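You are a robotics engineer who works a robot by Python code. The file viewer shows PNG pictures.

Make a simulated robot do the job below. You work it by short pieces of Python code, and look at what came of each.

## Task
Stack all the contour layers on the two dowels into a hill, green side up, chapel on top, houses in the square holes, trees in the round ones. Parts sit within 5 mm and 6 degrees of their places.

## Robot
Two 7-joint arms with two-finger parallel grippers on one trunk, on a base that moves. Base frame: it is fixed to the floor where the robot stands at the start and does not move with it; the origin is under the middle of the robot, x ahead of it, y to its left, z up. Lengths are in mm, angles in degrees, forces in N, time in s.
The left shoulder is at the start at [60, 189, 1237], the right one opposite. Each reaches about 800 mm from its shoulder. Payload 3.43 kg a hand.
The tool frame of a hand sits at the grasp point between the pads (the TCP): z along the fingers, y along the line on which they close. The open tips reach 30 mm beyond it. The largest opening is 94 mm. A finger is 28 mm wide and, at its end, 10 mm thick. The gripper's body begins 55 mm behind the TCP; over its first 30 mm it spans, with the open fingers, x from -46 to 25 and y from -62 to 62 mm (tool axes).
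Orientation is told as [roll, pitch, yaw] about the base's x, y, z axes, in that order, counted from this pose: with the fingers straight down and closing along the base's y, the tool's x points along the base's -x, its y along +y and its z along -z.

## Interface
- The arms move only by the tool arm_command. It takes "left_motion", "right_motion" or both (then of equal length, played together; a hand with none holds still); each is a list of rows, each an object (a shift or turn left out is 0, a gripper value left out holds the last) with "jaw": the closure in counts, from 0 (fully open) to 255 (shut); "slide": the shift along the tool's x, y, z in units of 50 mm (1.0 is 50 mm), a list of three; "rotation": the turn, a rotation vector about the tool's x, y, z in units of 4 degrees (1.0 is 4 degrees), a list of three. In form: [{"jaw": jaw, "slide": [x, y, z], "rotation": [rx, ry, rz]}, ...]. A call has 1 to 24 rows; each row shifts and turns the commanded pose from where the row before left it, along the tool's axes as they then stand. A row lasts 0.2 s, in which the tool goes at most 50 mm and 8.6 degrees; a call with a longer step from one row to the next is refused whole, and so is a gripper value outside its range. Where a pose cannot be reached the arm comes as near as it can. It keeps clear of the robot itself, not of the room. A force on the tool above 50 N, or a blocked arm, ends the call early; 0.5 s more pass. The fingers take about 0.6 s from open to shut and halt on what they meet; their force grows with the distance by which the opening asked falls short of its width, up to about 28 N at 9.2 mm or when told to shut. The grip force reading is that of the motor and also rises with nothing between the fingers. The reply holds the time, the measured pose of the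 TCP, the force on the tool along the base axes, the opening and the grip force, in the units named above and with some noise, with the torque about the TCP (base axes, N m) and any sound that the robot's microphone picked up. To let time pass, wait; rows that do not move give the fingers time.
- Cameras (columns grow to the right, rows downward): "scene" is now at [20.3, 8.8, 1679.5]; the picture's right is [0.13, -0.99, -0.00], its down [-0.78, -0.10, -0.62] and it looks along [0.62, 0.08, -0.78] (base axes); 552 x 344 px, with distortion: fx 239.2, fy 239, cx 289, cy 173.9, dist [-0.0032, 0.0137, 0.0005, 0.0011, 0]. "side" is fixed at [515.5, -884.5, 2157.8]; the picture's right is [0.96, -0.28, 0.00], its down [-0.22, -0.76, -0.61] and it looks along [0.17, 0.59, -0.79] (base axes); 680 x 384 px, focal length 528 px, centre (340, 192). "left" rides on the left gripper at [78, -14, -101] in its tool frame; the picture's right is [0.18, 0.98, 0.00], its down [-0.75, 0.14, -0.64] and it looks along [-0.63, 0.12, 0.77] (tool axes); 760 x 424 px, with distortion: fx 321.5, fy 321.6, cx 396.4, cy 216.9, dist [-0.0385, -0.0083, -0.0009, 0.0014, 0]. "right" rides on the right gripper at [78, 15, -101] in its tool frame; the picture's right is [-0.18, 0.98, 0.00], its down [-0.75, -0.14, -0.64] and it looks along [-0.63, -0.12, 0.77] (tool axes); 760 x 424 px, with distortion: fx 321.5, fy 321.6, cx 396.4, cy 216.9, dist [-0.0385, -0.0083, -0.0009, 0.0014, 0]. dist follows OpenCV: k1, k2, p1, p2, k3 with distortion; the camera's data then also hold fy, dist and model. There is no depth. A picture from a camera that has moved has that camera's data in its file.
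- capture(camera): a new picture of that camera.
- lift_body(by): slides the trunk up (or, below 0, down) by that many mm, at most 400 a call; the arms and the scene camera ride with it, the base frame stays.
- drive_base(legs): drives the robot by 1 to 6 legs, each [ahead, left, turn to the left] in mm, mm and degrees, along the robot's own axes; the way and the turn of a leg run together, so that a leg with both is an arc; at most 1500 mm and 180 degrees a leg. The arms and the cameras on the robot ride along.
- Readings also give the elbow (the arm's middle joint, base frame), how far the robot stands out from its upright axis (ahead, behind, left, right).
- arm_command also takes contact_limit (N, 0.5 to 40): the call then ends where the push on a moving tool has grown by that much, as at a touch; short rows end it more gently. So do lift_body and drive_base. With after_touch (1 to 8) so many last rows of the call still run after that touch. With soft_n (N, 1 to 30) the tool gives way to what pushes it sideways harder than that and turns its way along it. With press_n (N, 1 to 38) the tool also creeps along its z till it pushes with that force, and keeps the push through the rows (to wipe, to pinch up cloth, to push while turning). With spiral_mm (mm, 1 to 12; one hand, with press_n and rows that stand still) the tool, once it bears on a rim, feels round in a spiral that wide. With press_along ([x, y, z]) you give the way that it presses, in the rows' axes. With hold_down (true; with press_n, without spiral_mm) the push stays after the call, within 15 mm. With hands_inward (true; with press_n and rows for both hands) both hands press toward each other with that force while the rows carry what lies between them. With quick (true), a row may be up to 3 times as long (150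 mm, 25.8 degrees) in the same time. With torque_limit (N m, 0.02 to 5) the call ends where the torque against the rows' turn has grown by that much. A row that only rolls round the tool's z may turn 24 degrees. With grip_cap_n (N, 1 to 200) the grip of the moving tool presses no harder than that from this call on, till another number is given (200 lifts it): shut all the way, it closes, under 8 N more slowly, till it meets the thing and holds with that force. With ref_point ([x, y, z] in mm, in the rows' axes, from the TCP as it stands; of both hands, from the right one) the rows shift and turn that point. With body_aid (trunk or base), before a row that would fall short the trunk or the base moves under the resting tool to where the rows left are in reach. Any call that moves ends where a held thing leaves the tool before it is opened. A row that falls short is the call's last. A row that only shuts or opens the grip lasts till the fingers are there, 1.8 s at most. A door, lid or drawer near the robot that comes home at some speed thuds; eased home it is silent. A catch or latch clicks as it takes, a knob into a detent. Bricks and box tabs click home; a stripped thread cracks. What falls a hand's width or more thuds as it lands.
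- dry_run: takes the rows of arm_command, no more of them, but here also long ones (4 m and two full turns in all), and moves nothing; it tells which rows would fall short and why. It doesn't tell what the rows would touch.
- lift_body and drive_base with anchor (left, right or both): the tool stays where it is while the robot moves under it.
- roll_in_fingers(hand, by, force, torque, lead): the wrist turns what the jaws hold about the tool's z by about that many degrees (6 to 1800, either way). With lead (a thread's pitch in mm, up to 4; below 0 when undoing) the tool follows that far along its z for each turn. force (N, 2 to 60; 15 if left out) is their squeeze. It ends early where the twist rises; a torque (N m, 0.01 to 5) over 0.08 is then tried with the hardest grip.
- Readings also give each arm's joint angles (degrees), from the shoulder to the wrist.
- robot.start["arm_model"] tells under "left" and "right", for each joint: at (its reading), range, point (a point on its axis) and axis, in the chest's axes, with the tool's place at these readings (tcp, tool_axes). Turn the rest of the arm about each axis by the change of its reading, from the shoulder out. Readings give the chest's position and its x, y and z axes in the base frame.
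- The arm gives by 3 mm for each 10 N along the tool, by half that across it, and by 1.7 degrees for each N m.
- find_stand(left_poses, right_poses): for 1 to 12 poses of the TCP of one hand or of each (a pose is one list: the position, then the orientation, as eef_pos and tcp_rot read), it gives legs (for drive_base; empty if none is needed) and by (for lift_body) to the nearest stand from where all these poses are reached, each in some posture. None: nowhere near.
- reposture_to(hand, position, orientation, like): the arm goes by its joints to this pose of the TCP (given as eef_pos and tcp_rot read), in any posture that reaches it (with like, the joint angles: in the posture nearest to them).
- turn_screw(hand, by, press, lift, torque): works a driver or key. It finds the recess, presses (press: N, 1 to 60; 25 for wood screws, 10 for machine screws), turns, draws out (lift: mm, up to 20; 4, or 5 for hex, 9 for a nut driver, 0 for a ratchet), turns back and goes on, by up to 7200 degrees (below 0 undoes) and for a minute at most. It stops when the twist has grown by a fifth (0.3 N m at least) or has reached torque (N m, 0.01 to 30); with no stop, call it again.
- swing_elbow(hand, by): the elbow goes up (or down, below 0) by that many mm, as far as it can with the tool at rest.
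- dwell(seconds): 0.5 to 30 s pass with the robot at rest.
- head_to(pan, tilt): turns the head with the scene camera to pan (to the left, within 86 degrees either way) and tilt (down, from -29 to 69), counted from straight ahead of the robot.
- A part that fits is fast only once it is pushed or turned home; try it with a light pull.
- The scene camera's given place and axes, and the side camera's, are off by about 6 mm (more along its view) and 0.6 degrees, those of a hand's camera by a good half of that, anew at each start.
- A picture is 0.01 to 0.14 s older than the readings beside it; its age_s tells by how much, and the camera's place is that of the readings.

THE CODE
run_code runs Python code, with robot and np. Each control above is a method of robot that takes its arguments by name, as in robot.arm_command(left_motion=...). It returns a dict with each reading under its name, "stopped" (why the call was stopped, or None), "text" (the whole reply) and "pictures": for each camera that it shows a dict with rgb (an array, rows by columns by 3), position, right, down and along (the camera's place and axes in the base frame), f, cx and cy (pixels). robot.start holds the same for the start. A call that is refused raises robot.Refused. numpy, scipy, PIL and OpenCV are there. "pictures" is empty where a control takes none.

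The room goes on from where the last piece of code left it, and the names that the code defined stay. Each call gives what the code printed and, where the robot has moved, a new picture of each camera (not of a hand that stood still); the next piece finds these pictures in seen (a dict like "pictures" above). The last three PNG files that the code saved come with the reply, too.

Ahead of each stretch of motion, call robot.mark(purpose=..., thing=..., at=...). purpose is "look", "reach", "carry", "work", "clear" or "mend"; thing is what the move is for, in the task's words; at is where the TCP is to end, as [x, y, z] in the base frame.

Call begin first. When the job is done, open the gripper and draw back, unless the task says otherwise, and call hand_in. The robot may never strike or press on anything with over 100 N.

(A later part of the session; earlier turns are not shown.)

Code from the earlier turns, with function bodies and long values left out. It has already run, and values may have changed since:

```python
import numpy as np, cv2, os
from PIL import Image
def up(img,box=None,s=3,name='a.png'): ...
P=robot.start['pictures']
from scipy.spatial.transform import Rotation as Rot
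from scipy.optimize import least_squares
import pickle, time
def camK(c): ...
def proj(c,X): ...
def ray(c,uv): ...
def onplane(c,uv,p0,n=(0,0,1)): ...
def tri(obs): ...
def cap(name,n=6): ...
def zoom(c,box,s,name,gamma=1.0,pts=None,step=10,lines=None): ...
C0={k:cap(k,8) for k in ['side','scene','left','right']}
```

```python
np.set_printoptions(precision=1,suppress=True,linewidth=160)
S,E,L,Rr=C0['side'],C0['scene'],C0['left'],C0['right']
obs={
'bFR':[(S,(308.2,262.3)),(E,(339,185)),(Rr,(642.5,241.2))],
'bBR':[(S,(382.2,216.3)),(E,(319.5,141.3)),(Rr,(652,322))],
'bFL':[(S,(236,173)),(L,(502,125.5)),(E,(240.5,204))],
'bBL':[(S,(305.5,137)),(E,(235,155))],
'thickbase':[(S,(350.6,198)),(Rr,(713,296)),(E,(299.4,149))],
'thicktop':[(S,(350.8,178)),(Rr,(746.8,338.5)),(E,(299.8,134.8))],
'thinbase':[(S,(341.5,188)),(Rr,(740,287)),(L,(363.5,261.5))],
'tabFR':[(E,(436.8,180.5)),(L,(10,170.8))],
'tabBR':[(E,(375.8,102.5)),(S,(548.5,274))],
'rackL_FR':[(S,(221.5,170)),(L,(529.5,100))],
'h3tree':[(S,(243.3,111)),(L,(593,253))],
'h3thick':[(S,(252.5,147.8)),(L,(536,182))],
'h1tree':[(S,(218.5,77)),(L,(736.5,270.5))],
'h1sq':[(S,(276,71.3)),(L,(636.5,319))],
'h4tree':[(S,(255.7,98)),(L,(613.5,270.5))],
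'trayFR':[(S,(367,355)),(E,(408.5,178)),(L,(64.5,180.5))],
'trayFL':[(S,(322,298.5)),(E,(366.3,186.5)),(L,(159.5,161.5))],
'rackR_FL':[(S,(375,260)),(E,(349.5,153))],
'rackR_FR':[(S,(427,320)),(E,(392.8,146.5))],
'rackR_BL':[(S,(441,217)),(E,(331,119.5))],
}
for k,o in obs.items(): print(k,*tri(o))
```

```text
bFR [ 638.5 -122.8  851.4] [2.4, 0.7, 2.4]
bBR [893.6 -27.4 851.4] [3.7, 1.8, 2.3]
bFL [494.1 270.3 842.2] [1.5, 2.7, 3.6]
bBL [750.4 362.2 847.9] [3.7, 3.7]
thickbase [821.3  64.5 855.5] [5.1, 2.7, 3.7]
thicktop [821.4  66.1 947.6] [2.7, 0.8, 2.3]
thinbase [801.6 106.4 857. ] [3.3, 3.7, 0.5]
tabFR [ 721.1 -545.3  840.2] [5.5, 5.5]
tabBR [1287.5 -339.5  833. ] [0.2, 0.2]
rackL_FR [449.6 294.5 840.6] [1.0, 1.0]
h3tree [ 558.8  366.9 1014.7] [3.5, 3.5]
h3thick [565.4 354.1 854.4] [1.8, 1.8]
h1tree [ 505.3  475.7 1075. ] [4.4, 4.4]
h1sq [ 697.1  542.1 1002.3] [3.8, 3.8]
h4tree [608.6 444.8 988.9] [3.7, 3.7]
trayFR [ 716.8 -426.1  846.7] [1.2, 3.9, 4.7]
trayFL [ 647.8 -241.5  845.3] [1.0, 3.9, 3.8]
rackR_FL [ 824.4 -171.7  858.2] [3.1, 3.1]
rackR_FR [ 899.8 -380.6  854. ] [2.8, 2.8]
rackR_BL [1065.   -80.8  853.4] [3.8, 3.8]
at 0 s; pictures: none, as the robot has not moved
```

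```python
zoom(S,(0,0,300,384),4,'a.png',0.7,step=20)
zoom(S,(130,60,220,185),10,'b.png',0.7)
zoom(E,(0,0,552,344),3,'c.png',0.6,step=20)
th=np.radians(20.1); Uv=np.array([np.cos(th),np.sin(th),0]); Vv=np.array([-np.sin(th),np.cos(th),0]); Zv=np.array([0,0,1.])
RT=np.array([Uv,Vv,Zv]).T
def T2B(p): return np.array(p,float)@RT.T
def B2T(p): return np.array(p,float)@RT
for k,o in obs.items(): print(k,B2T(tri(o)[0]))
print('table BL',B2T(onplane(S,(310,60),835)),'FL',B2T(onplane(L,(762,42),835)))
print('left wall floor',B2T(onplane(S,[(180,234),(215,216)],0)))
print('back wall floor',B2T(onplane(S,[(487,350),(520,382)],0)))
```

```text
bFR [ 557.4 -334.7  851.4]
bBR [ 829.8 -332.9  851.4]
bFL [556.9  84.  842.2]
bBL [829.1  82.3 847.9]
thickbase [ 793.4 -221.7  855.5]
thicktop [ 794.1 -220.2  947.6]
thinbase [ 789.4 -175.6  857. ]
tabFR [ 489.8 -759.9  840.2]
tabBR [1092.4 -761.3  833. ]
rackL_FR [523.4 122.1 840.6]
h3tree [ 650.8  152.5 1014.7]
h3thick [652.7 138.3 854.4]
h1tree [ 638.1  273.1 1075. ]
h1sq [ 840.9  269.5 1002.3]
h4tree [724.4 208.6 988.9]
trayFR [ 526.7 -646.5  846.7]
trayFL [ 525.3 -449.4  845.3]
rackR_FL [ 715.2 -444.6  858.2]
rackR_FR [ 714.2 -666.7  854. ]
rackR_BL [ 972.4 -441.8  853.4]
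table BL [[1079.6  427.6  835. ]] FL [[484.2 440.4 835. ]]
left wall floor [[385.1 599.6   0. ]
 [573.8 595.1   0. ]]
back wall floor [[1173.  -694.5    0. ]
 [1184.2 -867.3    0. ]]
at 0 s; pictures: a.png, b.png, c.png
```

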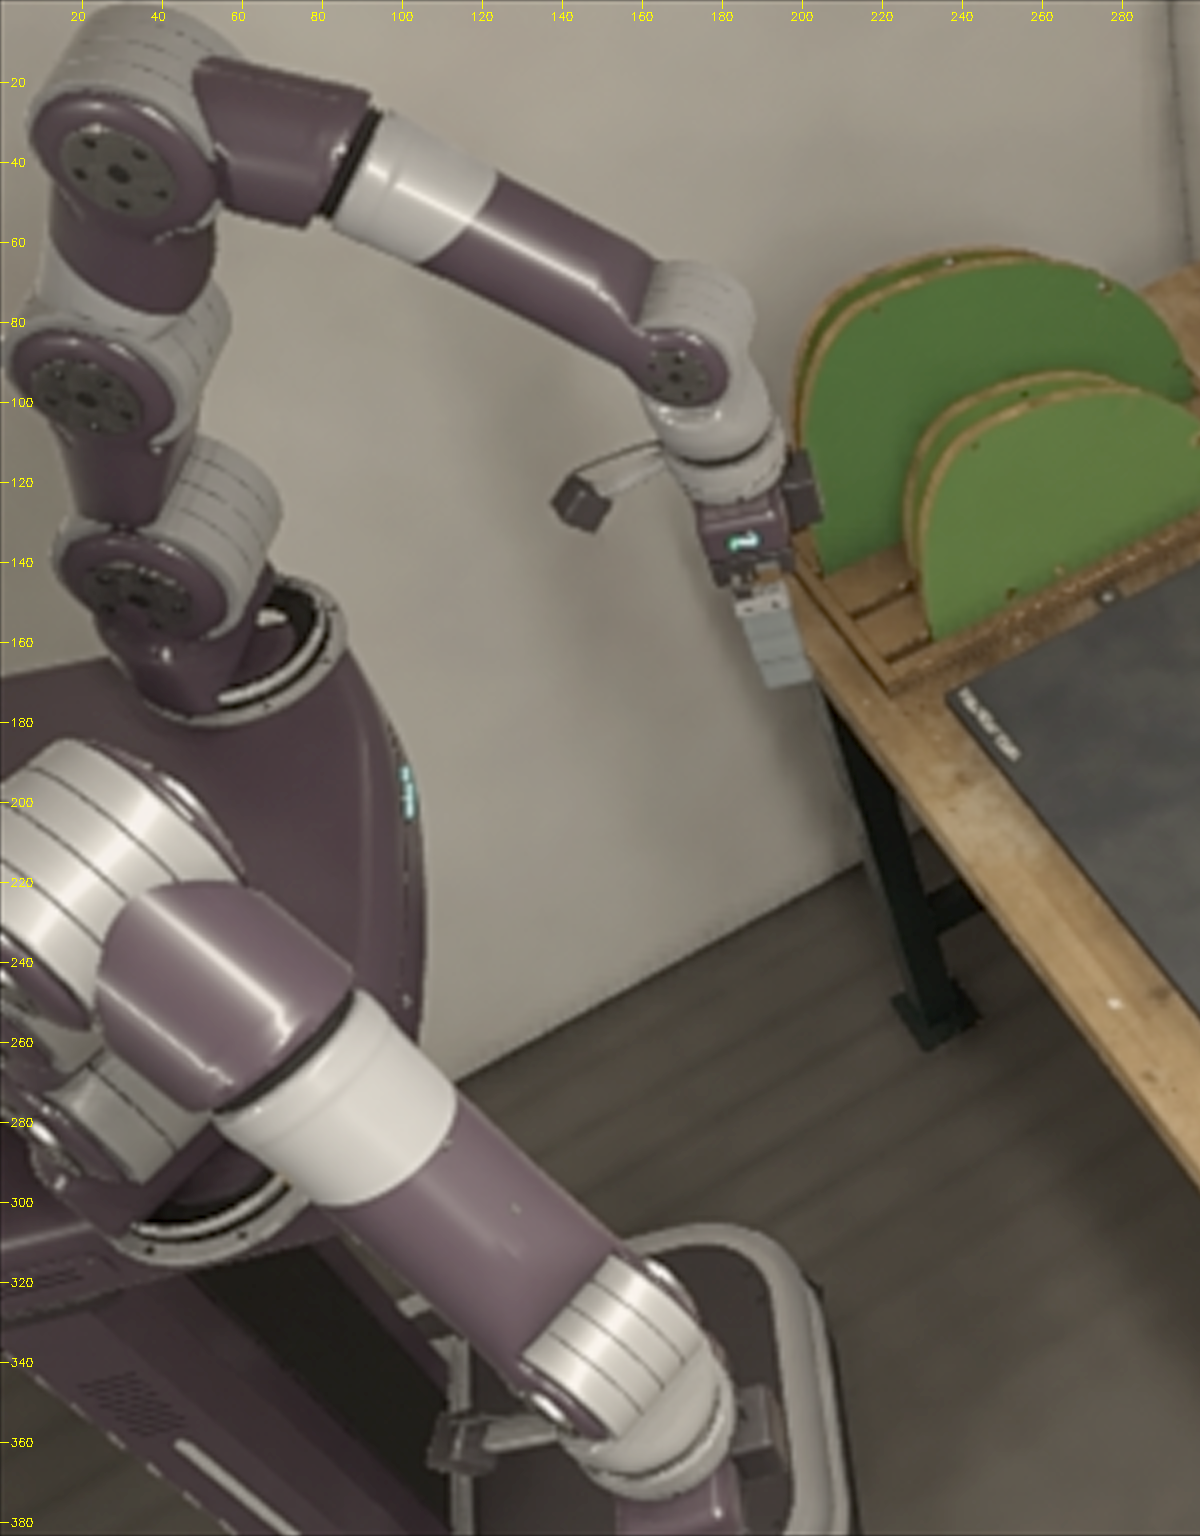

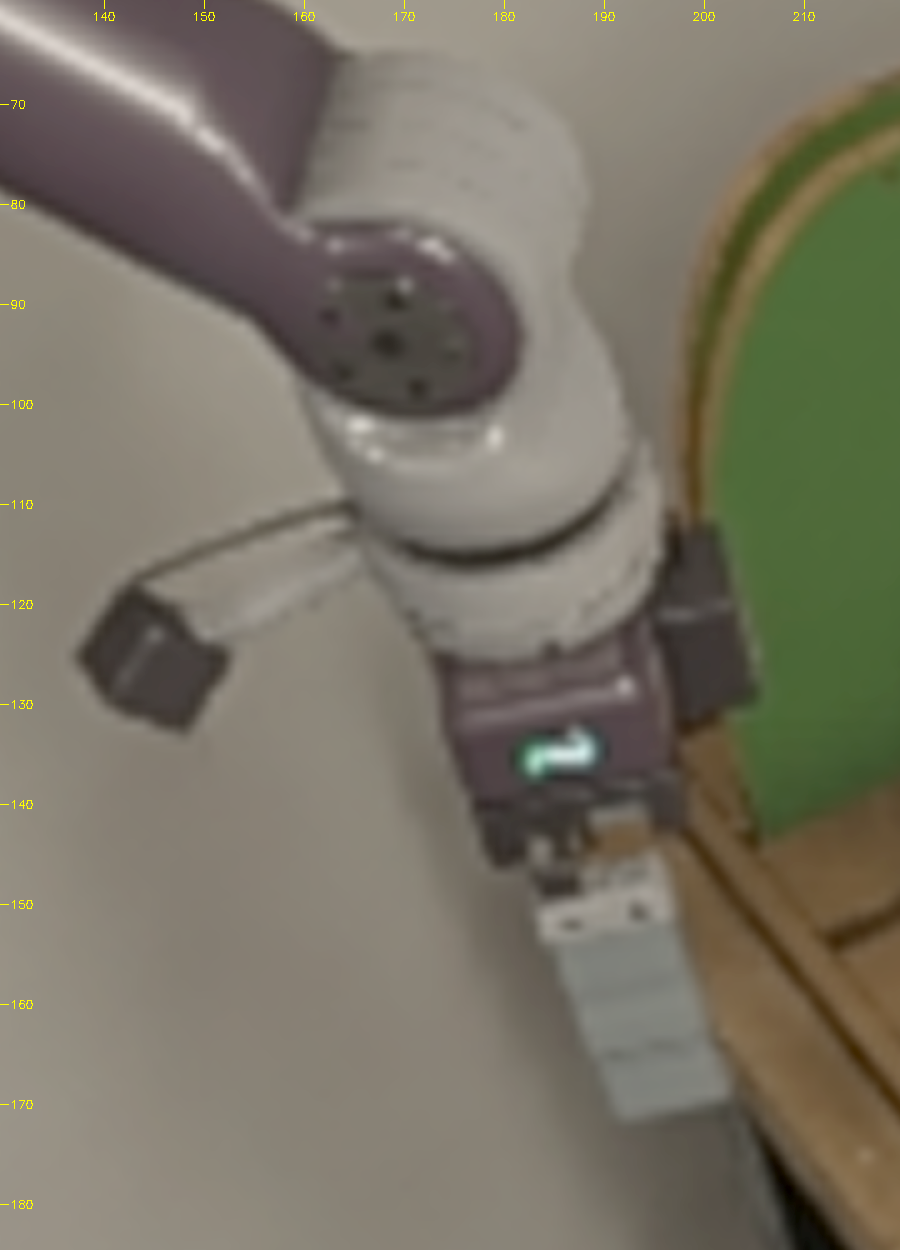

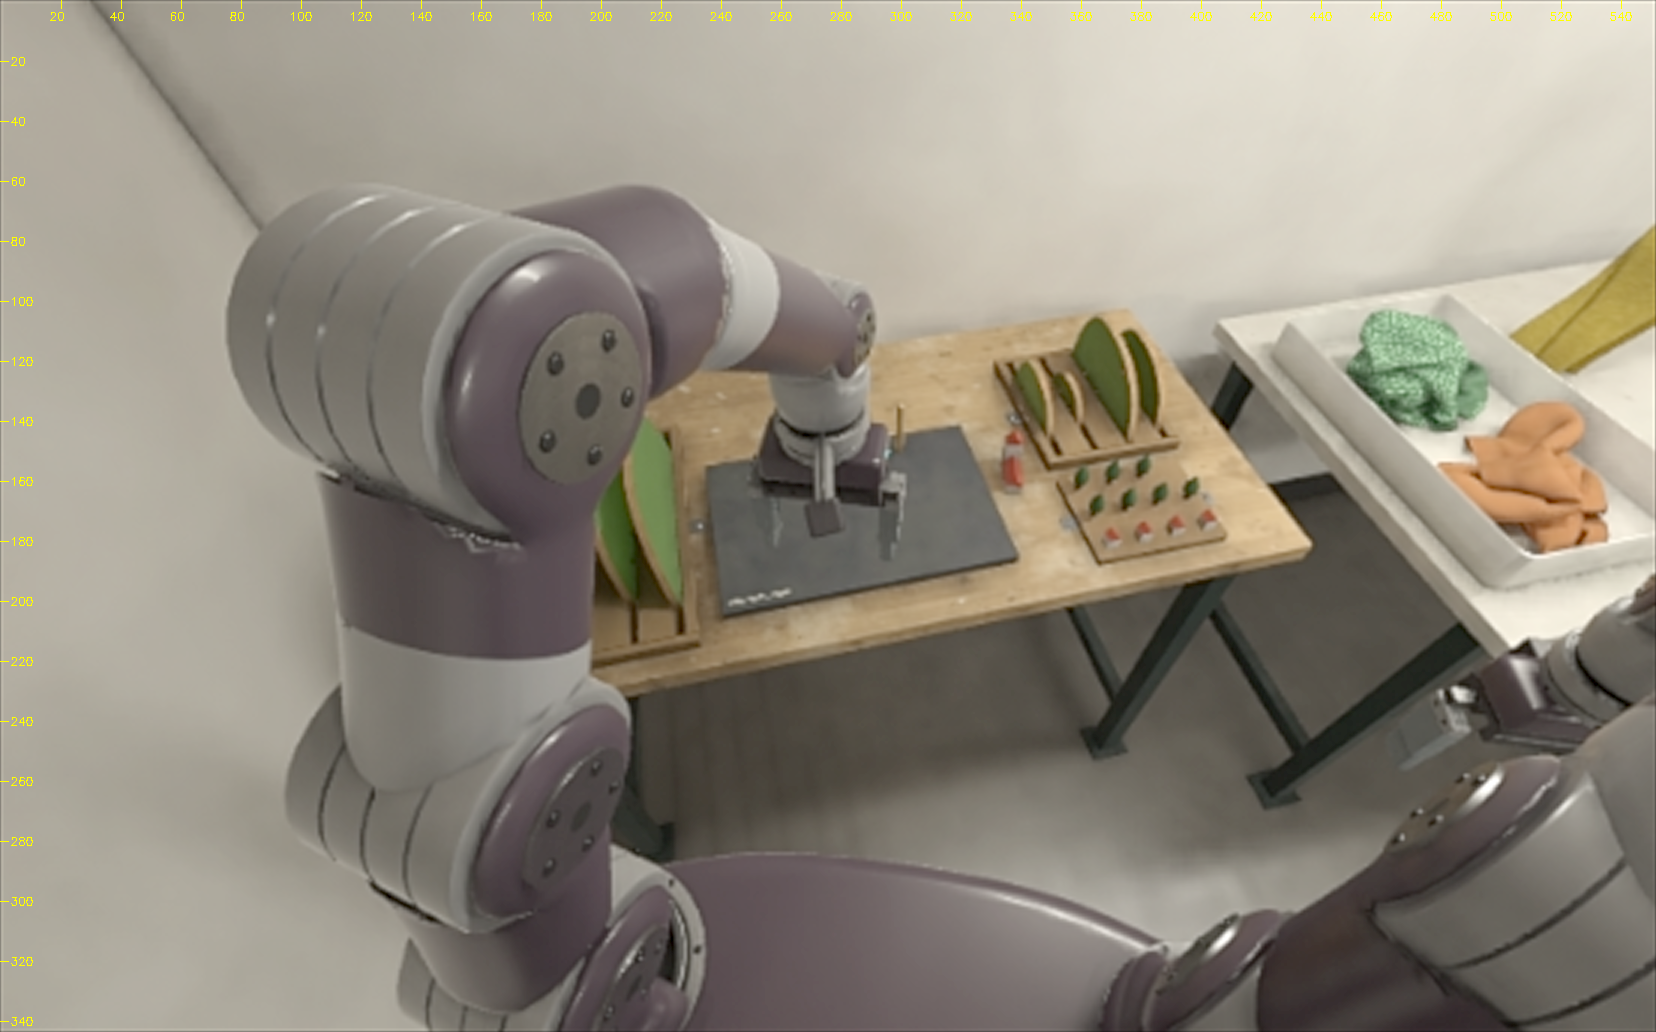

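```python
AM=robot.start['arm_model']
def rotm(a,ang):
    a=np.array(a,float);a/=np.linalg.norm(a);K=np.array([[0,-a[2],a[1]],[a[2],0,-a[0]],[-a[1],a[0],0]])
    return np.eye(3)+np.sin(ang)*K+(1-np.cos(ang))*K@K
def fk(h,q,allp=False):
    m=AM[h];R=np.eye(3);t=np.zeros(3);pts=[];ax=[]
    for i in range(7):
        p=np.array(m['point'][i]);Ri=rotm(m['axis'][i],np.radians(q[i]-m['at'][i]))
        pts.append(R@p+t);ax.append(R@np.array(m['axis'][i]))
        t=R@(p-Ri@p)+t;R=R@Ri
    P=R@np.array(m['tcp'])+t;Rt=R@np.array(m['tool_axes']).T
    return (P,Rt,np.array(pts),np.array(ax)) if allp else (P,Rt)
def ik(h,P,Rt,q0,margin=2,it=60):
    rg=np.array(AM[h]['range']);lo=rg[:,0]+margin;hi=rg[:,1]-margin
    q=np.clip(np.array(q0,float),lo,hi)
    for k in range(it):
        p,R,pts,ax=fk(h,q,True)
        e=np.r_[P-p,200*Rot.from_matrix(Rt@R.T).as_rotvec()]
        if np.linalg.norm(e)<0.2: break
        J=np.r_[np.cross(ax,p-pts).T,200*ax.T]
        w=np.ones(7)
        for _ in range(3):
            Jw=J*w; dq=np.degrees(Jw.T@np.linalg.solve(Jw@Jw.T+25*np.eye(6),e))*w
            bad=((q<=lo+1e-6)&(dq<0))|((q>=hi-1e-6)&(dq>0))
            if not bad.any():break
            w[bad]=0
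        dq*=min(1,15/max(1e-9,np.abs(dq).max()))
        q=np.clip(q+dq,lo,hi)
    return q,np.linalg.norm(e)
R0=np.diag([-1.,1,-1])
def rpy2R(r): return Rot.from_euler('xyz',r,degrees=True).as_matrix()@R0
def R2rpy(R): return Rot.from_matrix(R@R0.T).as_euler('xyz',degrees=True)
print(fk('left',AM['left']['at'])[0], rpy2R([0.1,0.2,0.1]).round(4).tolist())
# outlines on the green faces (table frame u,z)
def onv(c,uv,v): return B2T(onplane(c,uv,T2B((0,v,0)),Vv))
print('slots left (left cam)',B2T(onplane(L,[(540.5,107),(550,106),(586,100.5),(595,99.5),(632,94),(641,93),(676.5,88),(685,87)],857)))
print('slots left (side)',B2T(onplane(S,[(221,165),(212,154),(204,143),(318,116),(308.5,107)],857)))
print('slots right (side)',B2T(onplane(S,[(383,263.5),(396,279),(410.5,294),(425.5,311),(443.5,223),(458,236.5),(488,266)],857)))
for nm,v,pts in [('slot1',142,[(232.8,160),(231,140),(233,125),(238,114),(246,106.5),(258,101.5),(270,98.5),(282,97.5),(292,100),(300,106),(306,114),(308.5,121),(252.5,147.8),(264.3,142),(243.3,111),(299.5,109.5)]),
  ('slot2',204,[(229,135),(228.5,120),(234,106),(245,99),(256,95),(268,93.5),(280,96),(255.7,98)]),
  ('slot3',266,[(205.8,143.5),(201,110),(203,93),(208,83),(218,75),(232,69),(246,66),(260,64.8),(274,67.5),(285,75),(293,85),(298,98),(218.5,77),(276,71.3),(293.8,90.3)]),
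  ('slot4',328,[(200,100),(201.5,86),(208,76),(218,69),(232,64.5),(246,62.5),(257,63),(237,65)])]:
    print(nm);print(onv(S,pts,v)[:,[0,2]].round(0).tolist())
for nm,v,pts in [('r1',-470,[(396,256),(400,245),(410,234),(420,227),(428,224.5),(433,227),(434,232),(412,244.5),(425,236)]),
  ('r2',-530,[(415,268.5),(420,259),(428,251),(436,246),(441,246),(436,252)]),
  ('r3',-590,[(413,294),(419,281),(428,268),(440,256),(453,246),(465,240),(471,241),(473.5,248),(458,261.5),(419,286.7),(437,264.5)]),
  ('r4',-650,[(435,306),(441,295),(452,282),(465,271),(477,263),(482,265),(483,270),(471.5,278.5)])]:
    print(nm);print(onv(S,pts,v)[:,[0,2]].round(0).tolist())
```

```text
[400.3  96.6 -51.5] [[-1.0, -0.0017, -0.0035], [-0.0017, 1.0, 0.0017], [0.0035, 0.0017, -1.0]]
slots left (left cam) [[527.7 131.7 857. ]
 [528.3 144.5 857. ]
 [527.8 192.5 857. ]
 [528.2 204.6 857. ]
 [527.6 254.  857. ]
 [527.9 266.2 857. ]
 [527.4 314.4 857. ]
 [527.5 326.1 857. ]]
slots left (side) [[529.  128.6 857. ]
 [527.8 188.9 857. ]
 [529.3 249.4 857. ]
 [913.5 130.1 857. ]
 [912.1 187.9 857. ]]
slots right (side) [[ 723.8 -468.   857. ]
 [ 722.  -527.6  857. ]
 [ 724.4 -586.   857. ]
 [ 724.  -647.3  857. ]
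 [ 957.3 -466.5  857. ]
 [ 958.7 -526.9  857. ]
 [ 957.8 -648.5  857. ]]
slot1
[[576.0, 838.0], [586.0, 928.0], [604.0, 985.0], [628.0, 1018.0], [658.0, 1033.0], [701.0, 1031.0], [743.0, 1020.0], [786.0, 1002.0], [822.0, 972.0], [851.0, 930.0], [872.0, 881.0], [880.0, 842.0], [654.0, 848.0], [700.0, 848.0], [647.0, 1020.0], [848.0, 915.0]]
slot2
[[605.0, 887.0], [615.0, 951.0], [644.0, 996.0], [685.0, 1004.0], [726.0, 1000.0], [769.0, 983.0], [812.0, 950.0], [723.0, 988.0]]
slot3
[[539.0, 834.0], [555.0, 981.0], [576.0, 1042.0], [600.0, 1070.0], [637.0, 1083.0], [687.0, 1083.0], [736.0, 1072.0], [785.0, 1054.0], [835.0, 1019.0], [873.0, 969.0], [901.0, 910.0], [917.0, 840.0], [638.0, 1075.0], [840.0, 1000.0], [903.0, 885.0]]
slot4
[[579.0, 965.0], [597.0, 1017.0], [626.0, 1043.0], [664.0, 1054.0], [715.0, 1048.0], [765.0, 1033.0], [804.0, 1012.0], [732.0, 1038.0]]
r1
[[770.0, 855.0], [779.0, 905.0], [812.0, 931.0], [849.0, 934.0], [881.0, 919.0], [907.0, 884.0], [918.0, 848.0], [830.0, 861.0], [880.0, 860.0]]
r2
[[791.0, 847.0], [803.0, 887.0], [830.0, 904.0], [860.0, 901.0], [884.0, 879.0], [868.0, 862.0]]
r3
[[730.0, 857.0], [742.0, 917.0], [766.0, 961.0], [803.0, 984.0], [848.0, 991.0], [894.0, 976.0], [926.0, 943.0], [952.0, 882.0], [897.0, 863.0], [748.0, 879.0], [801.0, 943.0]]
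r4
[[757.0, 852.0], [768.0, 903.0], [799.0, 940.0], [842.0, 952.0], [887.0, 947.0], [918.0, 905.0], [936.0, 859.0], [891.0, 859.0]]
at 0 s; pictures: none, as the robot has not moved
```

```python
def Rz(a): return rotm((0,0,1),np.radians(a))
def Rx(a): return rotm((1,0,0),np.radians(a))
def Ry(a): return rotm((0,1,0),np.radians(a))
def pose6(Pt,Rt): return list(np.round(T2B(Pt),1))+list(np.round(R2rpy(RT@Rt),2))
# layer frame: columns = tool axes for beta=0.  side=+1 left hand / left rack, -1 right
def Rlay(side,yaw,pitch): return Rz(side*yaw)@R0@Rx(side*pitch)
print(Rlay(1,90,90).round(2),Rlay(-1,90,90).round(2))
for beta in (0,15,30):
    B=Ry(-beta)
    Lp=[pose6((728,259,1085),Rlay(1,0,0)@B),pose6((728,320,1058),Rlay(1,0,0)@B),pose6((728,137,1030),Rlay(1,0,0)@B),pose6((728,259,1240),Rlay(1,0,30)@B),
        pose6((572,-125,950),Rlay(1,90,90)@B),pose6((572,-125,905),Rlay(1,90,85)@B),pose6((650,-150,950),Rlay(1,90,90)@B)]
    Rp=[pose6((760,-200,1070),R0@Ry(-10))]
    for rp in (None,Rp):
        try:
            r=robot.find_stand(left_poses=Lp,right_poses=rp) if rp else robot.find_stand(left_poses=Lp)
            print(beta,r['text'])
        except Exception as e: print(e)
print((Rlay(1,0,0)@Ry(-15)).round(2))
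```

```text
[[-0. -0.  1.]
 [-1.  0. -0.]
 [ 0. -1. -0.]] [[-0.  0.  1.]
 [ 1.  0.  0.]
 [ 0.  1. -0.]]
0 legs: [[150.0, 75.0, 0.0]]
by: 0.0
0 legs: [[150.0, 75.0, 0.0], [0.0, 0.0, 15.0]]
by: 0.0
15 legs: [[225.0, 0.0, 0.0]]
by: 0.0
15 legs: [[450.0, -75.0, 0.0], [0.0, 0.0, 60.0]]
by: 0.0
30 legs: [[225.0, 0.0, 0.0]]
by: 0.0
30 legs: [[225.0, 150.0, 0.0]]
by: -100.0
[[-1.   0.   0.3]
 [ 0.   1.   0. ]
 [-0.3  0.  -1. ]]
at 0 s; pictures: scene, side
```

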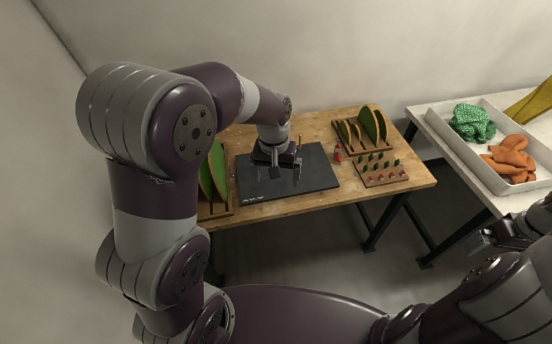

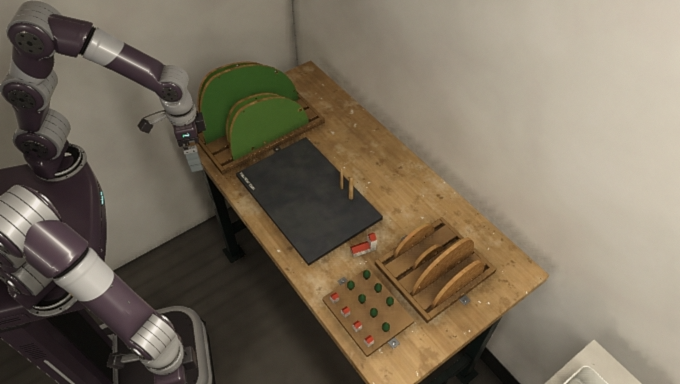

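```python
print('chest',onplane(E,[(222,287),(260,284),(300,287),(340,297),(387,315)],1137))
print('chest side',onplane(S,[(86,165),(100,195),(106,225),(105,255)],1130))
print('base',onplane(S,[(180,305),(200,318),(210,350),(214,380)],230))
# gripper body in tool frame, from the left camera
def toolcam(h):
    s=-1 if h=='left' else 1
    c=robot.start['pictures'][h];P=np.array(robot.start[h+'_eef_pos']);R=rpy2R(robot.start[h+'_tcp_rot'])
    d=dict(c);d['position']=R.T@(c['position']-P)
    for k in ('right','down','along'): d[k]=R.T@c[k]
    return d
TL=toolcam('left');TR=toolcam('right')
print(TL['position'],TR['position']); print(np.array([TL['right'],TL['down'],TL['along']]).round(4).tolist())
print('plate corners z=-55',onplane(TL,[(165,241),(598,297)],(0,0,-55)))
print('plate x=25',onplane(TL,[(165,241),(598,297),(642,378),(105,325)],(25,0,0),(1,0,0)))
print('housing x=25',onplane(TL,[(120,342),(628,388),(52,420),(655,420)],(25,0,0),(1,0,0)))
print('finger x=14',onplane(TL,[(281,114),(264,111),(236,140),(216,141),(145,221),(185,228),(499,153),(515,155),(535,190),(549,195),(600,281),(575,283)],(14,0,0),(1,0,0)))
zoom(L,(0,80,760,424),2,'a.png',0.6,step=20)
zoom(Rr,(0,80,760,424),2,'b.png',0.6,step=20)
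```

```text
chest [[ 126.9  166.  1137. ]
 [ 143.2   87.9 1137. ]
 [ 148.6    3.2 1137. ]
 [ 140.5  -80.1 1137. ]
 [ 120.8 -171.4 1137. ]]
chest side [[ 132.   149.  1130. ]
 [ 166.    38.  1130. ]
 [ 179.   -58.4 1130. ]
 [ 175.7 -142.6 1130. ]]
base [[ 161.6  186.5  230. ]
 [ 231.4  109.1  230. ]
 [ 252.2  -30.4  230. ]
 [ 251.7 -146.5  230. ]]
[ 76.8 -11.9 -98.8] [ 78.9  14.7 -99.5]
[[0.1832, 0.9831, 0.0007], [-0.7527, 0.1406, -0.6432], [-0.6324, 0.1173, 0.7656]]
plate corners z=-55 [[ 26.2 -48.5 -55. ]
 [ 25.4  44.8 -55. ]]
plate x=25 [[ 25.  -49.4 -53.9]
 [ 25.   45.3 -54.6]
 [ 25.   45.3 -73.5]
 [ 25.  -49.2 -72.9]]
housing x=25 [[ 25.  -45.4 -75.3]
 [ 25.   40.9 -75.5]
 [ 25.  -48.1 -87.4]
 [ 25.   43.4 -81. ]]
finger x=14 [[ 14.  -51.1  35.3]
 [ 14.  -58.5  35.5]
 [ 14.  -59.8   7.8]
 [ 14.  -65.8   4.9]
 [ 14.  -65.5 -38.7]
 [ 14.  -55.1 -39.2]
 [ 14.   48.   33.7]
 [ 14.   56.2  34.6]
 [ 14.   56.3   6.3]
 [ 14.   61.6   4.3]
 [ 14.   61.4 -39. ]
 [ 14.   52.1 -41. ]]
at 0 s; pictures: a.png, b.png
```

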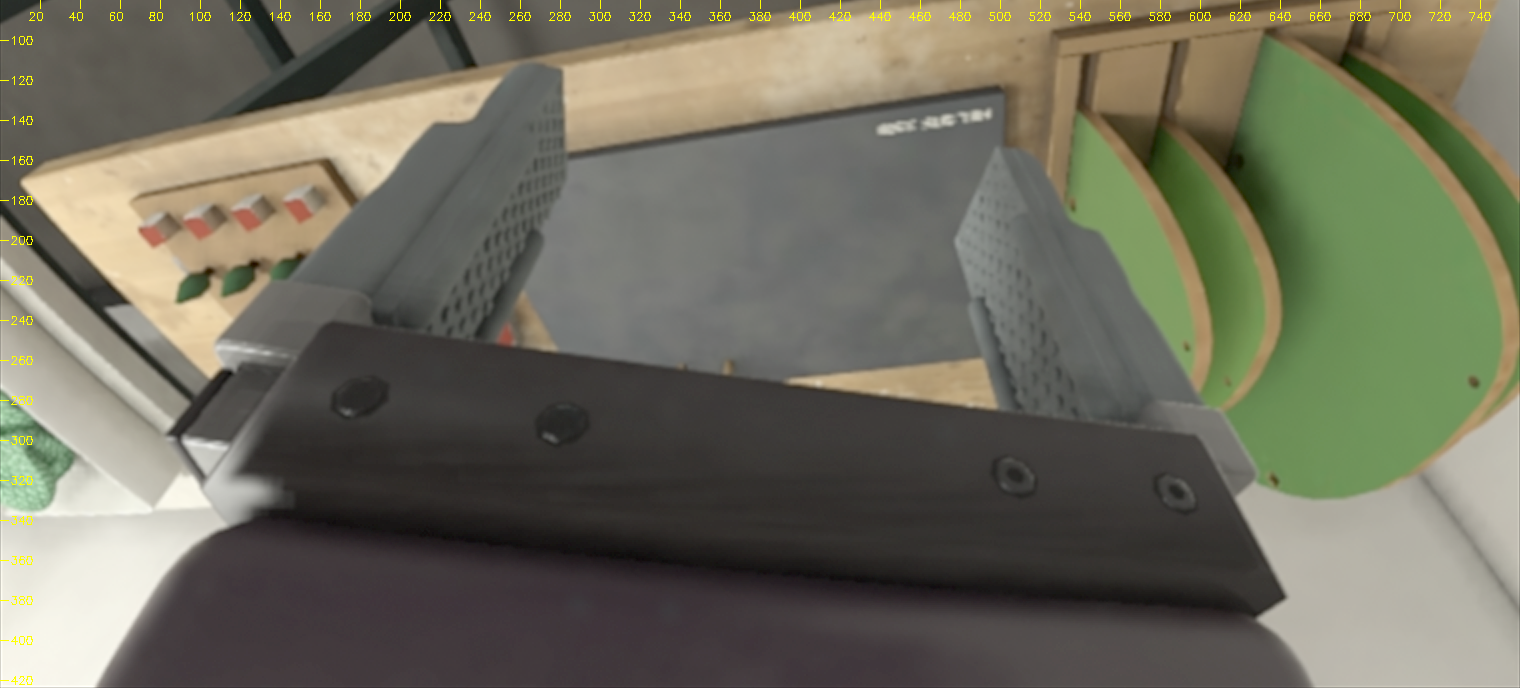

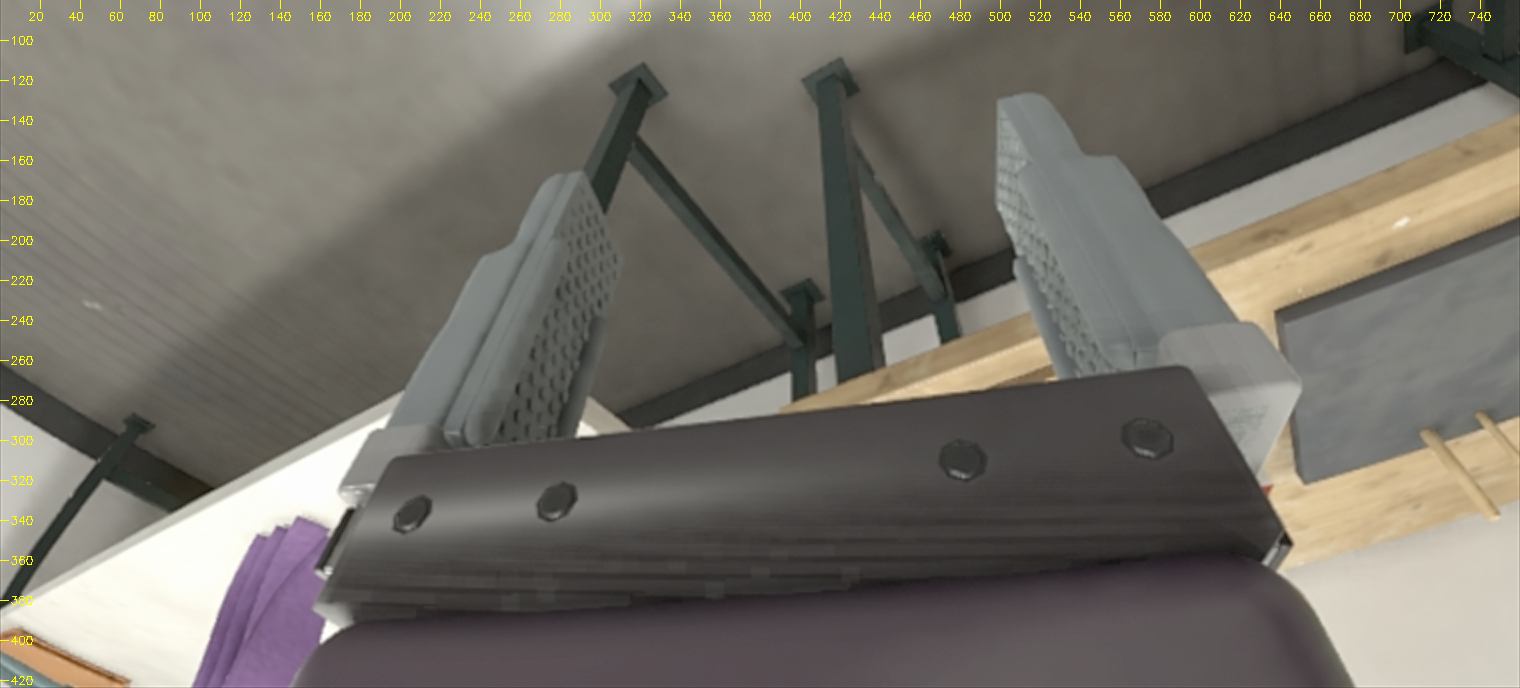

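```python
def stand_from_shoulder(su,sv,psi,z,side=1):
    R=Rz(psi); c=np.array([su,sv,0])-R@np.array([60,189*side,0]); return (np.array([c[0],c[1],z]),R)
def toChest(st,P,R): return st[1].T@(np.array(P,float)-st[0]), st[1].T@R
def rows_between(P0,R0_,poses,jaws=None):
    rows=[];P=np.array(P0,float);R=R0_
    for i,(Pn,Rn) in enumerate(poses):
        r={'slide':[float(x) for x in R.T@(np.array(Pn)-P)/50],'rotation':[float(x) for x in Rot.from_matrix(R.T@Rn).as_rotvec(degrees=True)/4]}
        if jaws is not None and jaws[i] is not None: r['jaw']=jaws[i]
        rows.append(r);P=np.array(Pn,float);R=Rn
    return rows
st=stand_from_shoulder(235,150,-13,1300); print(st[0])
beta=12;B=Ry(-beta)
# TCP, yaw, pitch, in-plane tilt
def LP(P,yaw,pitch,tilt=0,side=1,beta=12): return (np.array(P,float),Rlay(side,yaw,pitch)@Ry(-beta-tilt))
way=[LP((728,259,1085),0,0),LP((728,259,1125),0,0),LP((690,259,1200),0,0,8),LP((630,250,1270),0,0,14),LP((600,200,1290),20,0,14),LP((580,120,1290),45,10,8),
     LP((570,40,1250),60,35,0),LP((565,-30,1170),65,60,0),LP((560,-80,1070),75,80,0),LP((565,-120,990),88,90,0),LP((572,-125,950),90,90),LP((572,-125,895),90,85)]
q=AM['left']['at']
for P,R in way:
    p,r=toChest(st,P,R); q,e=ik('left',p,r,q); pts=fk('left',q,True)[2]; print(P,q,round(e,1),'elbow',pts[3],'wrist',pts[5])
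cur=robot.start
def emu(st,way):
    out=[]
    for P,R in way:
        p,r=toChest(st,P,R); out.append((p+np.array([0,0,1236.5]),r))
    return out
rows=rows_between(cur['left_eef_pos'],rpy2R(cur['left_tcp_rot']),emu(st,way))
r=robot.dry_run(left_motion=rows);print(r)
```

```text
[ 134.   -20.7 1300. ]
[ 728.  259. 1085.] [ 26.4  47.3   6.9  86.4   5.8  27.8 -18.3] 0.0 elbow [296.5 308.5 172.5] wrist [474.3 396.5 -14.5]
[ 728.  259. 1125.] [ 26.4  43.4   5.1  87.3   5.   32.6 -17.4] 0.0 elbow [283.  301.8 195.1] wrist [474.3 396.5  25.5]
[ 690.  259. 1200.] [ 28.6  26.1   6.5 102.2  11.7  26.5 -25.2] 0.0 elbow [220.2 278.4 258.2] wrist [410.5 381.8  92.7]
[ 630.  250. 1270.] [ 30.8   7.8   6.2 116.5  17.8  25.8 -32.3] 0.0 elbow [138.7 238.3 303.3] wrist [334.9 355.1 154.3]
[ 600.  200. 1290.] [ 16.6   0.4   4.2 123.7 -15.7  27.5  28.7] 0.0 elbow [104.9 204.3 314.5] wrist [329.  270.9 174.3]
[ 580.  120. 1290.] [  1.1  -1.2   5.2 123.1 -20.1  35.3  73.3] 0.0 elbow [100.7 191.2 315. ] wrist [337.3 195.6 179.7]
[ 570.   40. 1250.] [ -9.9 -16.   31.3 124.2 -59.9   9.1 143.7] 0.1 elbow [ 89.3 185.  296.9] wrist [288.7 150.1 114.2]
[ 565.  -30. 1170.] [-23.3 -16.   62.3  94.2 -71.   17.  170. ] 91.0 elbow [145.6 152.8 237.7] wrist [328.6  74.   51.6]
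[ 560.  -80. 1070.] [-31.9 -16.   93.   59.2 -62.9  27.6 170. ] 166.1 elbow [159.2 127.5 154.9] wrist [339.5  14.9 -15.8]
[ 565. -120.  990.] [-32.6 -16.   93.   61.  -57.8  26.  170. ] 240.9 elbow [158.4 126.2 154.9] wrist [332.7  14.5 -22.5]
[ 572. -125.  950.] [-34.6 -16.   93.   61.2 -50.3  29.5 170. ] 266.1 elbow [156.2 122.8 154.9] wrist [326.    5.6 -23.3]
[ 572. -125.  895.] [-32.7 -16.   93.   65.1 -47.2  24.9 170. ] 284.9 elbow [158.4 126.1 154.9] wrist [321.4  21.3 -36.8]
{'stopped': None, 'text': 'left hand would fall short: row 8, 9, 10, 11, 12 (row 8: joint 2 at its end (1 is at the shoulder); short by 101.0 mm and 24.0 degrees; another posture of the arm reaches the last pose; with body_aid the robot looks for a place from which the rows are in reach)', 'left hand would fall short': 'row 8, 9, 10, 11, 12 (row 8: joint 2 at its end (1 is at the shoulder); short by 101.0 mm and 24.0 degrees; another posture of the arm reaches the last pose; with body_aid the robot looks for a place from which the rows are in reach)', 'pictures': {}}
at 0 s; pictures: scene, side
```

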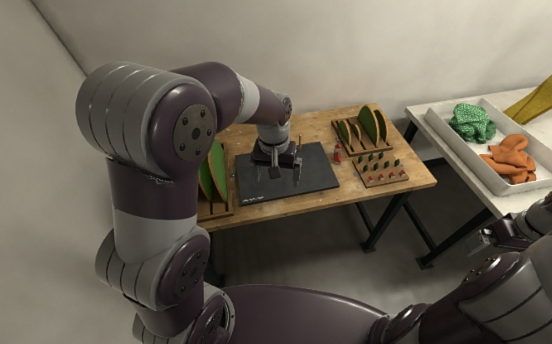

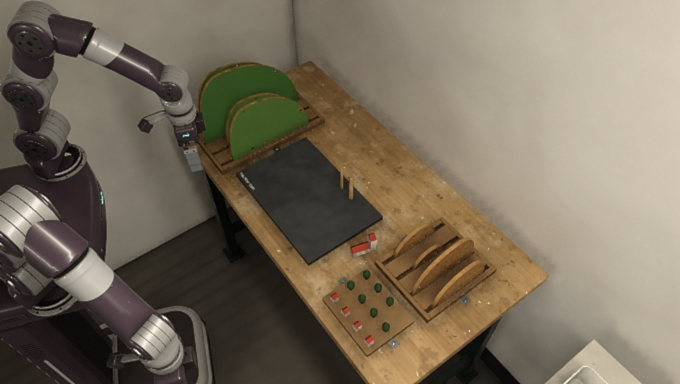

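```python
def bfk(h,Q):
    m=AM[h];Q=np.atleast_2d(Q);n=len(Q);R=np.tile(np.eye(3),(n,1,1));t=np.zeros((n,3));pts=np.zeros((n,7,3))
    for i in range(7):
        p=np.array(m['point'][i]);a=np.array(m['axis'][i]);a=a/np.linalg.norm(a);K=np.array([[0,-a[2],a[1]],[a[2],0,-a[0]],[-a[1],a[0],0]])
        an=np.radians(Q[:,i]-m['at'][i])[:,None,None];Ri=np.eye(3)+np.sin(an)*K+(1-np.cos(an))*(K@K)
        pts[:,i]=R@p+t; t=np.einsum('nij,nj->ni',R,p-Ri@p)+t;R=R@Ri
    return R@np.array(m['tcp'])+t,R@np.array(m['tool_axes']).T,pts
def wfk(h,st,Q):
    P,R,pts=bfk(h,Q);return P@st[1].T+st[0],st[1]@R,pts@st[1].T+st[0]
# rack layers: (u centre, v, half width, top z)
RACK={1:(728,259,190,1086),2:(730,320,170,1058),3:(728,137,152,1031),4:(734,198,132,1004),5:(841,-587,113,990),6:(846,-647,92,955),7:(844,-467,75,935),8:(838,-527,55,906)}
ZB=840
def sd_plate(X,k):
    uc,v,a,top=RACK[k];b=top-ZB
    du=X[...,0]-uc;dz=np.maximum(X[...,2]-ZB,0)
    rho=(np.abs(du/a)**2.3+(dz/b)**2.3)**(1/2.3)+1e-9
    d=np.hypot(du,dz)*(1-1/rho); dv=np.abs(X[...,1]-v)-5
    return np.where(d>0,np.hypot(d,np.maximum(dv,0)),np.maximum(dv,d))
def sd_box(X,lo,hi):
    c=(np.array(lo)+hi)/2;e=(np.array(hi)-lo)/2;q=np.abs(X-c)-e
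    return np.linalg.norm(np.maximum(q,0),axis=-1)+np.minimum(q.max(-1),0)
def layer_pts(k,depth,beta):
    uc,v,a,top=RACK[k];b=top-ZB; t=np.linspace(0,np.pi,11)
    xs=np.r_[a*np.sign(np.cos(t))*np.abs(np.cos(t))**.87,np.linspace(-a,a,11)[1:-1],np.linspace(-a,a,7)[1:-1]*.9];zs=np.r_[b-b*np.abs(np.sin(t))**.87,np.full(9,b),np.full(5,b*.6)]
    return np.c_[xs,0*xs,zs-depth+30]@Ry(-beta)
GP=np.array([[x,y,z] for x in(-46,25) for y in(-50,50) for z in(-55,-130)]+[[95,0,-110],[0,0,30]],float)
def plan(h,st,q0,q1,held,others,N=14,init=None,extra=None,clear=22,stack=848,tw=60,it=40):
    rg=np.array(AM[h]['range']);pts=GP if held is None else np.r_[GP,held]
    s=np.linspace(0,1,N+1)[:,None]; Q=(np.array(q0)*(1-s)+np.array(q1)*s) if init is None else init.copy()
    def parts(Q):
        Qd=np.empty((2*N+1,7));Qd[::2]=Q;Qd[1::2]=(Q[1:]+Q[:-1])/2
        P,R,J=wfk(h,st,Qd);X=np.einsum('nij,kj->nki',R,pts)+P[:,None]
        D=[sd_plate(X,k) for k in others]
        D+=[sd_box(X,(490,-760,800),(1090,440,857))+8,sd_box(X,(785,-228,840),(800,-168,946))+5,sd_box(X,(570,-320,840),(820,70,stack)),575-X[...,1],1150-X[...,0]]
        Xc=(X-st[0])@st[1];D+=[sd_box(Xc,(-200,-265,-900),(170,265,-95))-10,sd_box(Xc,(-20,-265,-100),(140,265,200))-10]
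        if extra: D+=[f(X) for f in extra]
        return Qd,P,R,J,np.array(D)
    def res(x):
        Qq=np.r_[[q0],x.reshape(-1,7),[q1]];Qd,P,R,J,D=parts(Qq)
        ramp=np.minimum(1,np.minimum(np.arange(2*N+1),np.arange(2*N+1)[::-1])/4.+.2)[None,:,None]
        Pk=P[::2];Zk=R[::2].reshape(N+1,9)
        r=[np.diff(Qq,2,axis=0).ravel()*.6,np.diff(Qq,1,axis=0).ravel()*.25,np.diff(Pk,2,axis=0).ravel()*.3,np.diff(Pk,1,axis=0).ravel()*.08,np.diff(Zk,2,axis=0).ravel()*25,np.diff(Zk,1,axis=0).ravel()*12,
           np.sqrt((np.maximum(clear*ramp-D,0)**2).sum((0,2))+1e-9)*2,
           Qd[:,4]*np.exp(-(Qd[:,5]/22)**4)*1.5,
           np.maximum(rg[:,0]+8-Qd,0).ravel()*3,np.maximum(Qd-rg[:,1]+8,0).ravel()*3]
        if held is not None:
            g=np.einsum('nji,j->ni',R,[0,0,-1.]);cm=held.mean(0);cm/=np.linalg.norm(cm)
            r.append(np.maximum(np.abs(g[:,0]*cm[2]-g[:,2]*cm[0])-.2,0)*tw)
        return np.concatenate(r)
    sol=least_squares(res,Q[1:-1].ravel(),max_nfev=it,x_scale=5)
    Q=np.r_[[q0],sol.x.reshape(-1,7),[q1]];Qd,P,R,J,D=parts(Q)
    return Q,P[::2],R[::2],D.min((0,2))
def ikw(h,st,P,R,q0): 
    p,r=toChest(st,P,R);return ik(h,p,r,q0,margin=4,it=150)
qa,e=ikw('left',st,*LP((728,259,1125),0,0),AM['left']['at']);print(qa,e)
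qb,e=ikw('left',st,*LP((572,-125,975),90,90),[-55,80,30,70,70,-85,0]);print(qb,e,fk('left',qb,True)[2][[3,5]])
qb2,e=ikw('left',st,*LP((572,-125,975),90,90),[-55,80,30,70,-70,-85,90]);print(qb2,e)
```

```text
[ 26.4  43.4   5.1  87.3   5.   32.6 -17.4] 0.004592260191616525
[-53.7  76.1  39.1  58.5  78.8 -88.7  83.8] 0.0012461711787531656 [[ 226.3  -37.9  -60.2]
 [ 264.4  -89.8 -325.1]]
[-53.7  76.   39.4  58.3  78.8 -88.7  83.7] 0.0010500866465600138
at 0 s; pictures: none, as the robot has not moved
```

```python
held=layer_pts(1,35,12)
N=14
key=np.array([qa,[28,15,6,110,10,26,-20],[5,10,6,110,0,25,70],[-10,30,10,105,0,-25,95],[-35,55,25,85,40,-65,95],qb])
ks=np.array([0,3,6,9,11.5,14]);init=np.array([np.interp(np.arange(N+1),ks,key[:,j]) for j in range(7)]).T
t0=time.time();Q,Pp,Rp,D=plan('left',st,qa,qb,held,[2,3,4],N,init);print(time.time()-t0)
for i in range(N+1): print(Q[i],Pp[i],(Rp[i][:,2]*100).round(0),(Rp[i][:,1]*100).round(0),round(D[2*i]))
way=[LP((728,259,1085),0,0)]+list(zip(Pp,Rp))+[LP((572,-125,895),90,85)]
rows=rows_between(cur['left_eef_pos'],rpy2R(cur['left_tcp_rot']),emu(st,way))
r=robot.dry_run(left_motion=rows);print(r['text'])
```

```text
6.029758453369141
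[ 26.4  43.4   5.1  87.3   5.   32.6 -17.4] [ 728.  259. 1125.] [ 21.   0. -98.] [ -0. 100.   0.] 35
[25.3 33.9  4.5 93.5  1.7 34.1 -7. ] [ 711.7  251.9 1181.3] [ 24.   3. -97.] [-12.  99.   1.] 40
[23.8 25.3  3.8 98.8 -0.9 35.   3.5] [ 695.5  241.1 1231.5] [ 29.   6. -96.] [-24.  97.  -1.] 26
[ 21.6  17.8   3.6 103.5  -1.9  34.4  14.1] [ 681.6  222.9 1269.7] [ 35.   7. -93.] [-35.  93.  -6.] 29
[ 18.6  11.9   4.3 107.8  -1.4  31.1  24.8] [ 671.8  196.7 1290.5] [ 42.   5. -91.] [-46.  88. -16.] 22
[ 14.7   8.1   6.7 112.   -0.5  23.9  35.6] [ 667.5  164.8 1289.3] [ 49.   2. -87.] [-53.  80. -28.] 29
[ 10.2   6.5  10.8 116.1  -0.2  12.5  45.9] [ 667.4  130.3 1270. ] [ 56.  -3. -83.] [-56.  73. -40.] 46
[  5.6   7.3  16.1 119.1  -0.1  -2.4  54.9] [ 669.1   94.4 1239.7] [ 64.  -8. -77.] [-55.  65. -53.] 70
[  0.5  10.7  22.2 120.1   2.6 -19.1  61.7] [ 670.    57.8 1203.3] [ 71. -14. -69.] [-52.  56. -64.] 96
[ -6.5  16.7  28.4 118.3  11.  -35.5  66.1] [ 667.8   21.2 1164. ] [ 77. -16. -62.] [-50.  45. -74.] 54
[-15.8  25.   34.  113.2  22.8 -50.4  70.4] [ 661.3  -13.9 1123.9] [ 84. -12. -53.] [-47.  34. -81.] 29
[-26.2  35.4  38.3 104.6  36.6 -63.1  75.1] [ 648.9  -46.4 1084.1] [ 90.  -5. -43.] [-40.  26. -88.] 25
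[-36.5  47.7  40.8  92.4  51.3 -73.3  79.5] [ 629.7  -75.7 1045.7] [ 95.   3. -30.] [-30.  18. -94.] 35
[-45.7  61.4  41.1  76.9  65.7 -81.5  82.6] [ 603.8 -101.8 1009.2] [ 98.  12. -14.] [-16.  10. -98.] 38
[-53.7  76.1  39.1  58.5  78.8 -88.7  83.8] [ 572. -125.  975.] [98. 21.  0.] [   0.    0. -100.] 37
left hand would fall short: row 16 (row 16: the arm would meet the robot's body; short by 3.0 mm and 1.0 degrees; another posture of the arm reaches the last pose; with body_aid the robot looks for a place from which the rows are in reach)
at 0 s; pictures: scene, side
```

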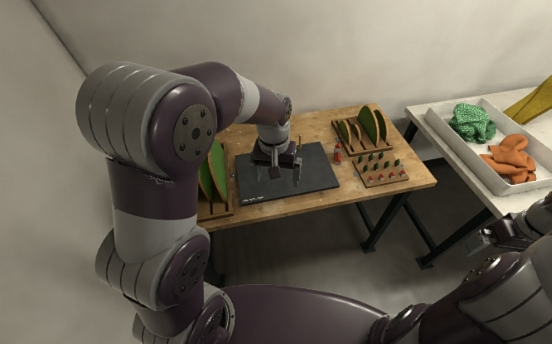

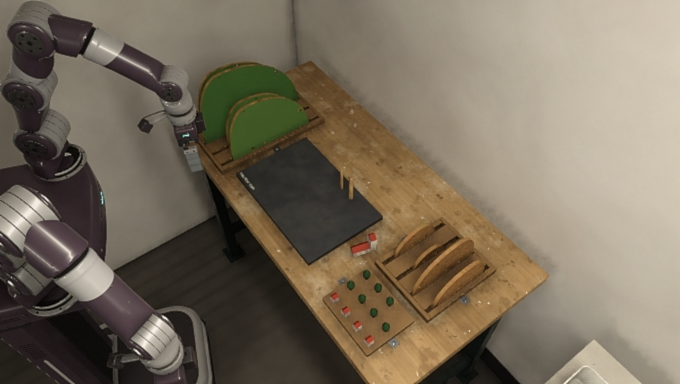

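```python
def obs_pose(cam,yaw,fwd,sidet,h='right'):
    R=Ry(-fwd)@Rx(sidet)@Rz(yaw)@R0
    off=np.array([78,15 if h=='right' else -14,-101.]);return np.array(cam,float)-R@off,R
tail=[LP((572,-125,945),90,86),LP((572,-125,890),90,84),LP((525,-135,897),90,84),LP((520,-130,950),90,84)]
for su,sv,psi,z in [(235,150,-20.1,1300),(215,150,-20.1,1300),(215,150,-13,1300),(215,150,-13,1236),(200,160,-13,1300),(200,160,-20.1,1236),(200,160,-20.1,1300),(215,110,-20.1,1300),(215,150,-20.1,1350)]:
    s_=stand_from_shoulder(su,sv,psi,z)
    way=[LP((730,320,1050),0,0),LP((734,198,1000),0,0),LP((728,259,1085),0,0)]+list(zip(Pp,Rp))+tail
    r=robot.dry_run(left_motion=rows_between(cur['left_eef_pos'],rpy2R(cur['left_tcp_rot']),emu(s_,way)))
    print(su,sv,psi,z,s_[0],r['text'][:170])
    for yaw,fwd,sd in [(160,30,0),(-160,30,0),(90,30,-20),(-90,30,20),(0,10,0)]:
        P,R=obs_pose((770 if yaw else 690,-200,1170),yaw,fwd,sd);q,e=ikw('right',s_,P,R,[-10,50,10,70,0,20,-yaw]);print('    ',yaw,round(e),end='')
    print()
```

```text
235 150 -20.1 1300 [ 113.7   -6.9 1300. ] left hand would fall short: row 21 (row 21: the arm would meet the robot's body; short by 37.0 mm and 0.0 degrees; another posture of the arm reaches the last pose; with 
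     160 0     -160 0     90 60     -90 37     0 50
215 150 -20.1 1300 [  93.7   -6.9 1300. ] left hand would fall short: row 12, 21 (row 12: joint 2 at its end (1 is at the shoulder); short by 9.0 mm and 2.0 degrees; another posture of the arm reaches the last po
     160 0     -160 0     90 77     -90 58     0 64
215 150 -13 1300 [ 114.   -20.7 1300. ] left hand would fall short: row 12, 21, 22 (row 12: joint 2 at its end (1 is at the shoulder); short by 7.0 mm and 1.0 degrees; another posture of the arm reaches the las
     160 0     -160 0     90 48     -90 29     0 34
215 150 -13 1236 [ 114.   -20.7 1236. ] left hand would fall short: row 21 (row 21: the arm would meet the robot's body; short by 35.0 mm and 0.0 degrees; another posture of the arm reaches the last pose; with 
     160 0     -160 0     90 33     -90 9     0 36
200 160 -13 1300 [  99.   -10.7 1300. ] left hand would fall short: row 21 (row 21: the arm would meet the robot's body; short by 23.0 mm and 0.0 degrees; another posture of the arm reaches the last pose; with 
     160 0     -160 0     90 46     -90 37     0 44
200 160 -20.1 1236 [  78.7    3.1 1236. ] every row is in reach
     160 0     -160 0     90 84     -90 64     0 80
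200 160 -20.1 1300 [  78.7    3.1 1300. ] every row is in reach
     160 2     -160 0     90 94     -90 73     0 75
215 110 -20.1 1300 [  93.7  -46.9 1300. ] left hand would fall short: row 13, 14, 15, 16, 17, 18, 19, 20, 21, 22 (row 13: joint 2, 5 at its end (1 is at the shoulder); short by 17.0 mm and 3.0 degrees; another po
     160 0     -160 0     90 81     -90 54     0 64
215 150 -20.1 1350 [  93.7   -6.9 1350. ] left hand would fall short: row 12, 13, 14, 15, 16, 17, 18, 19, 20, 21, 22 (row 12: joint 2 at its end (1 is at the shoulder); short by 25.0 mm and 4.0 degrees; another p
     160 0     -160 0     90 85     -90 70     0 63
at 0 s; pictures: scene, side
```

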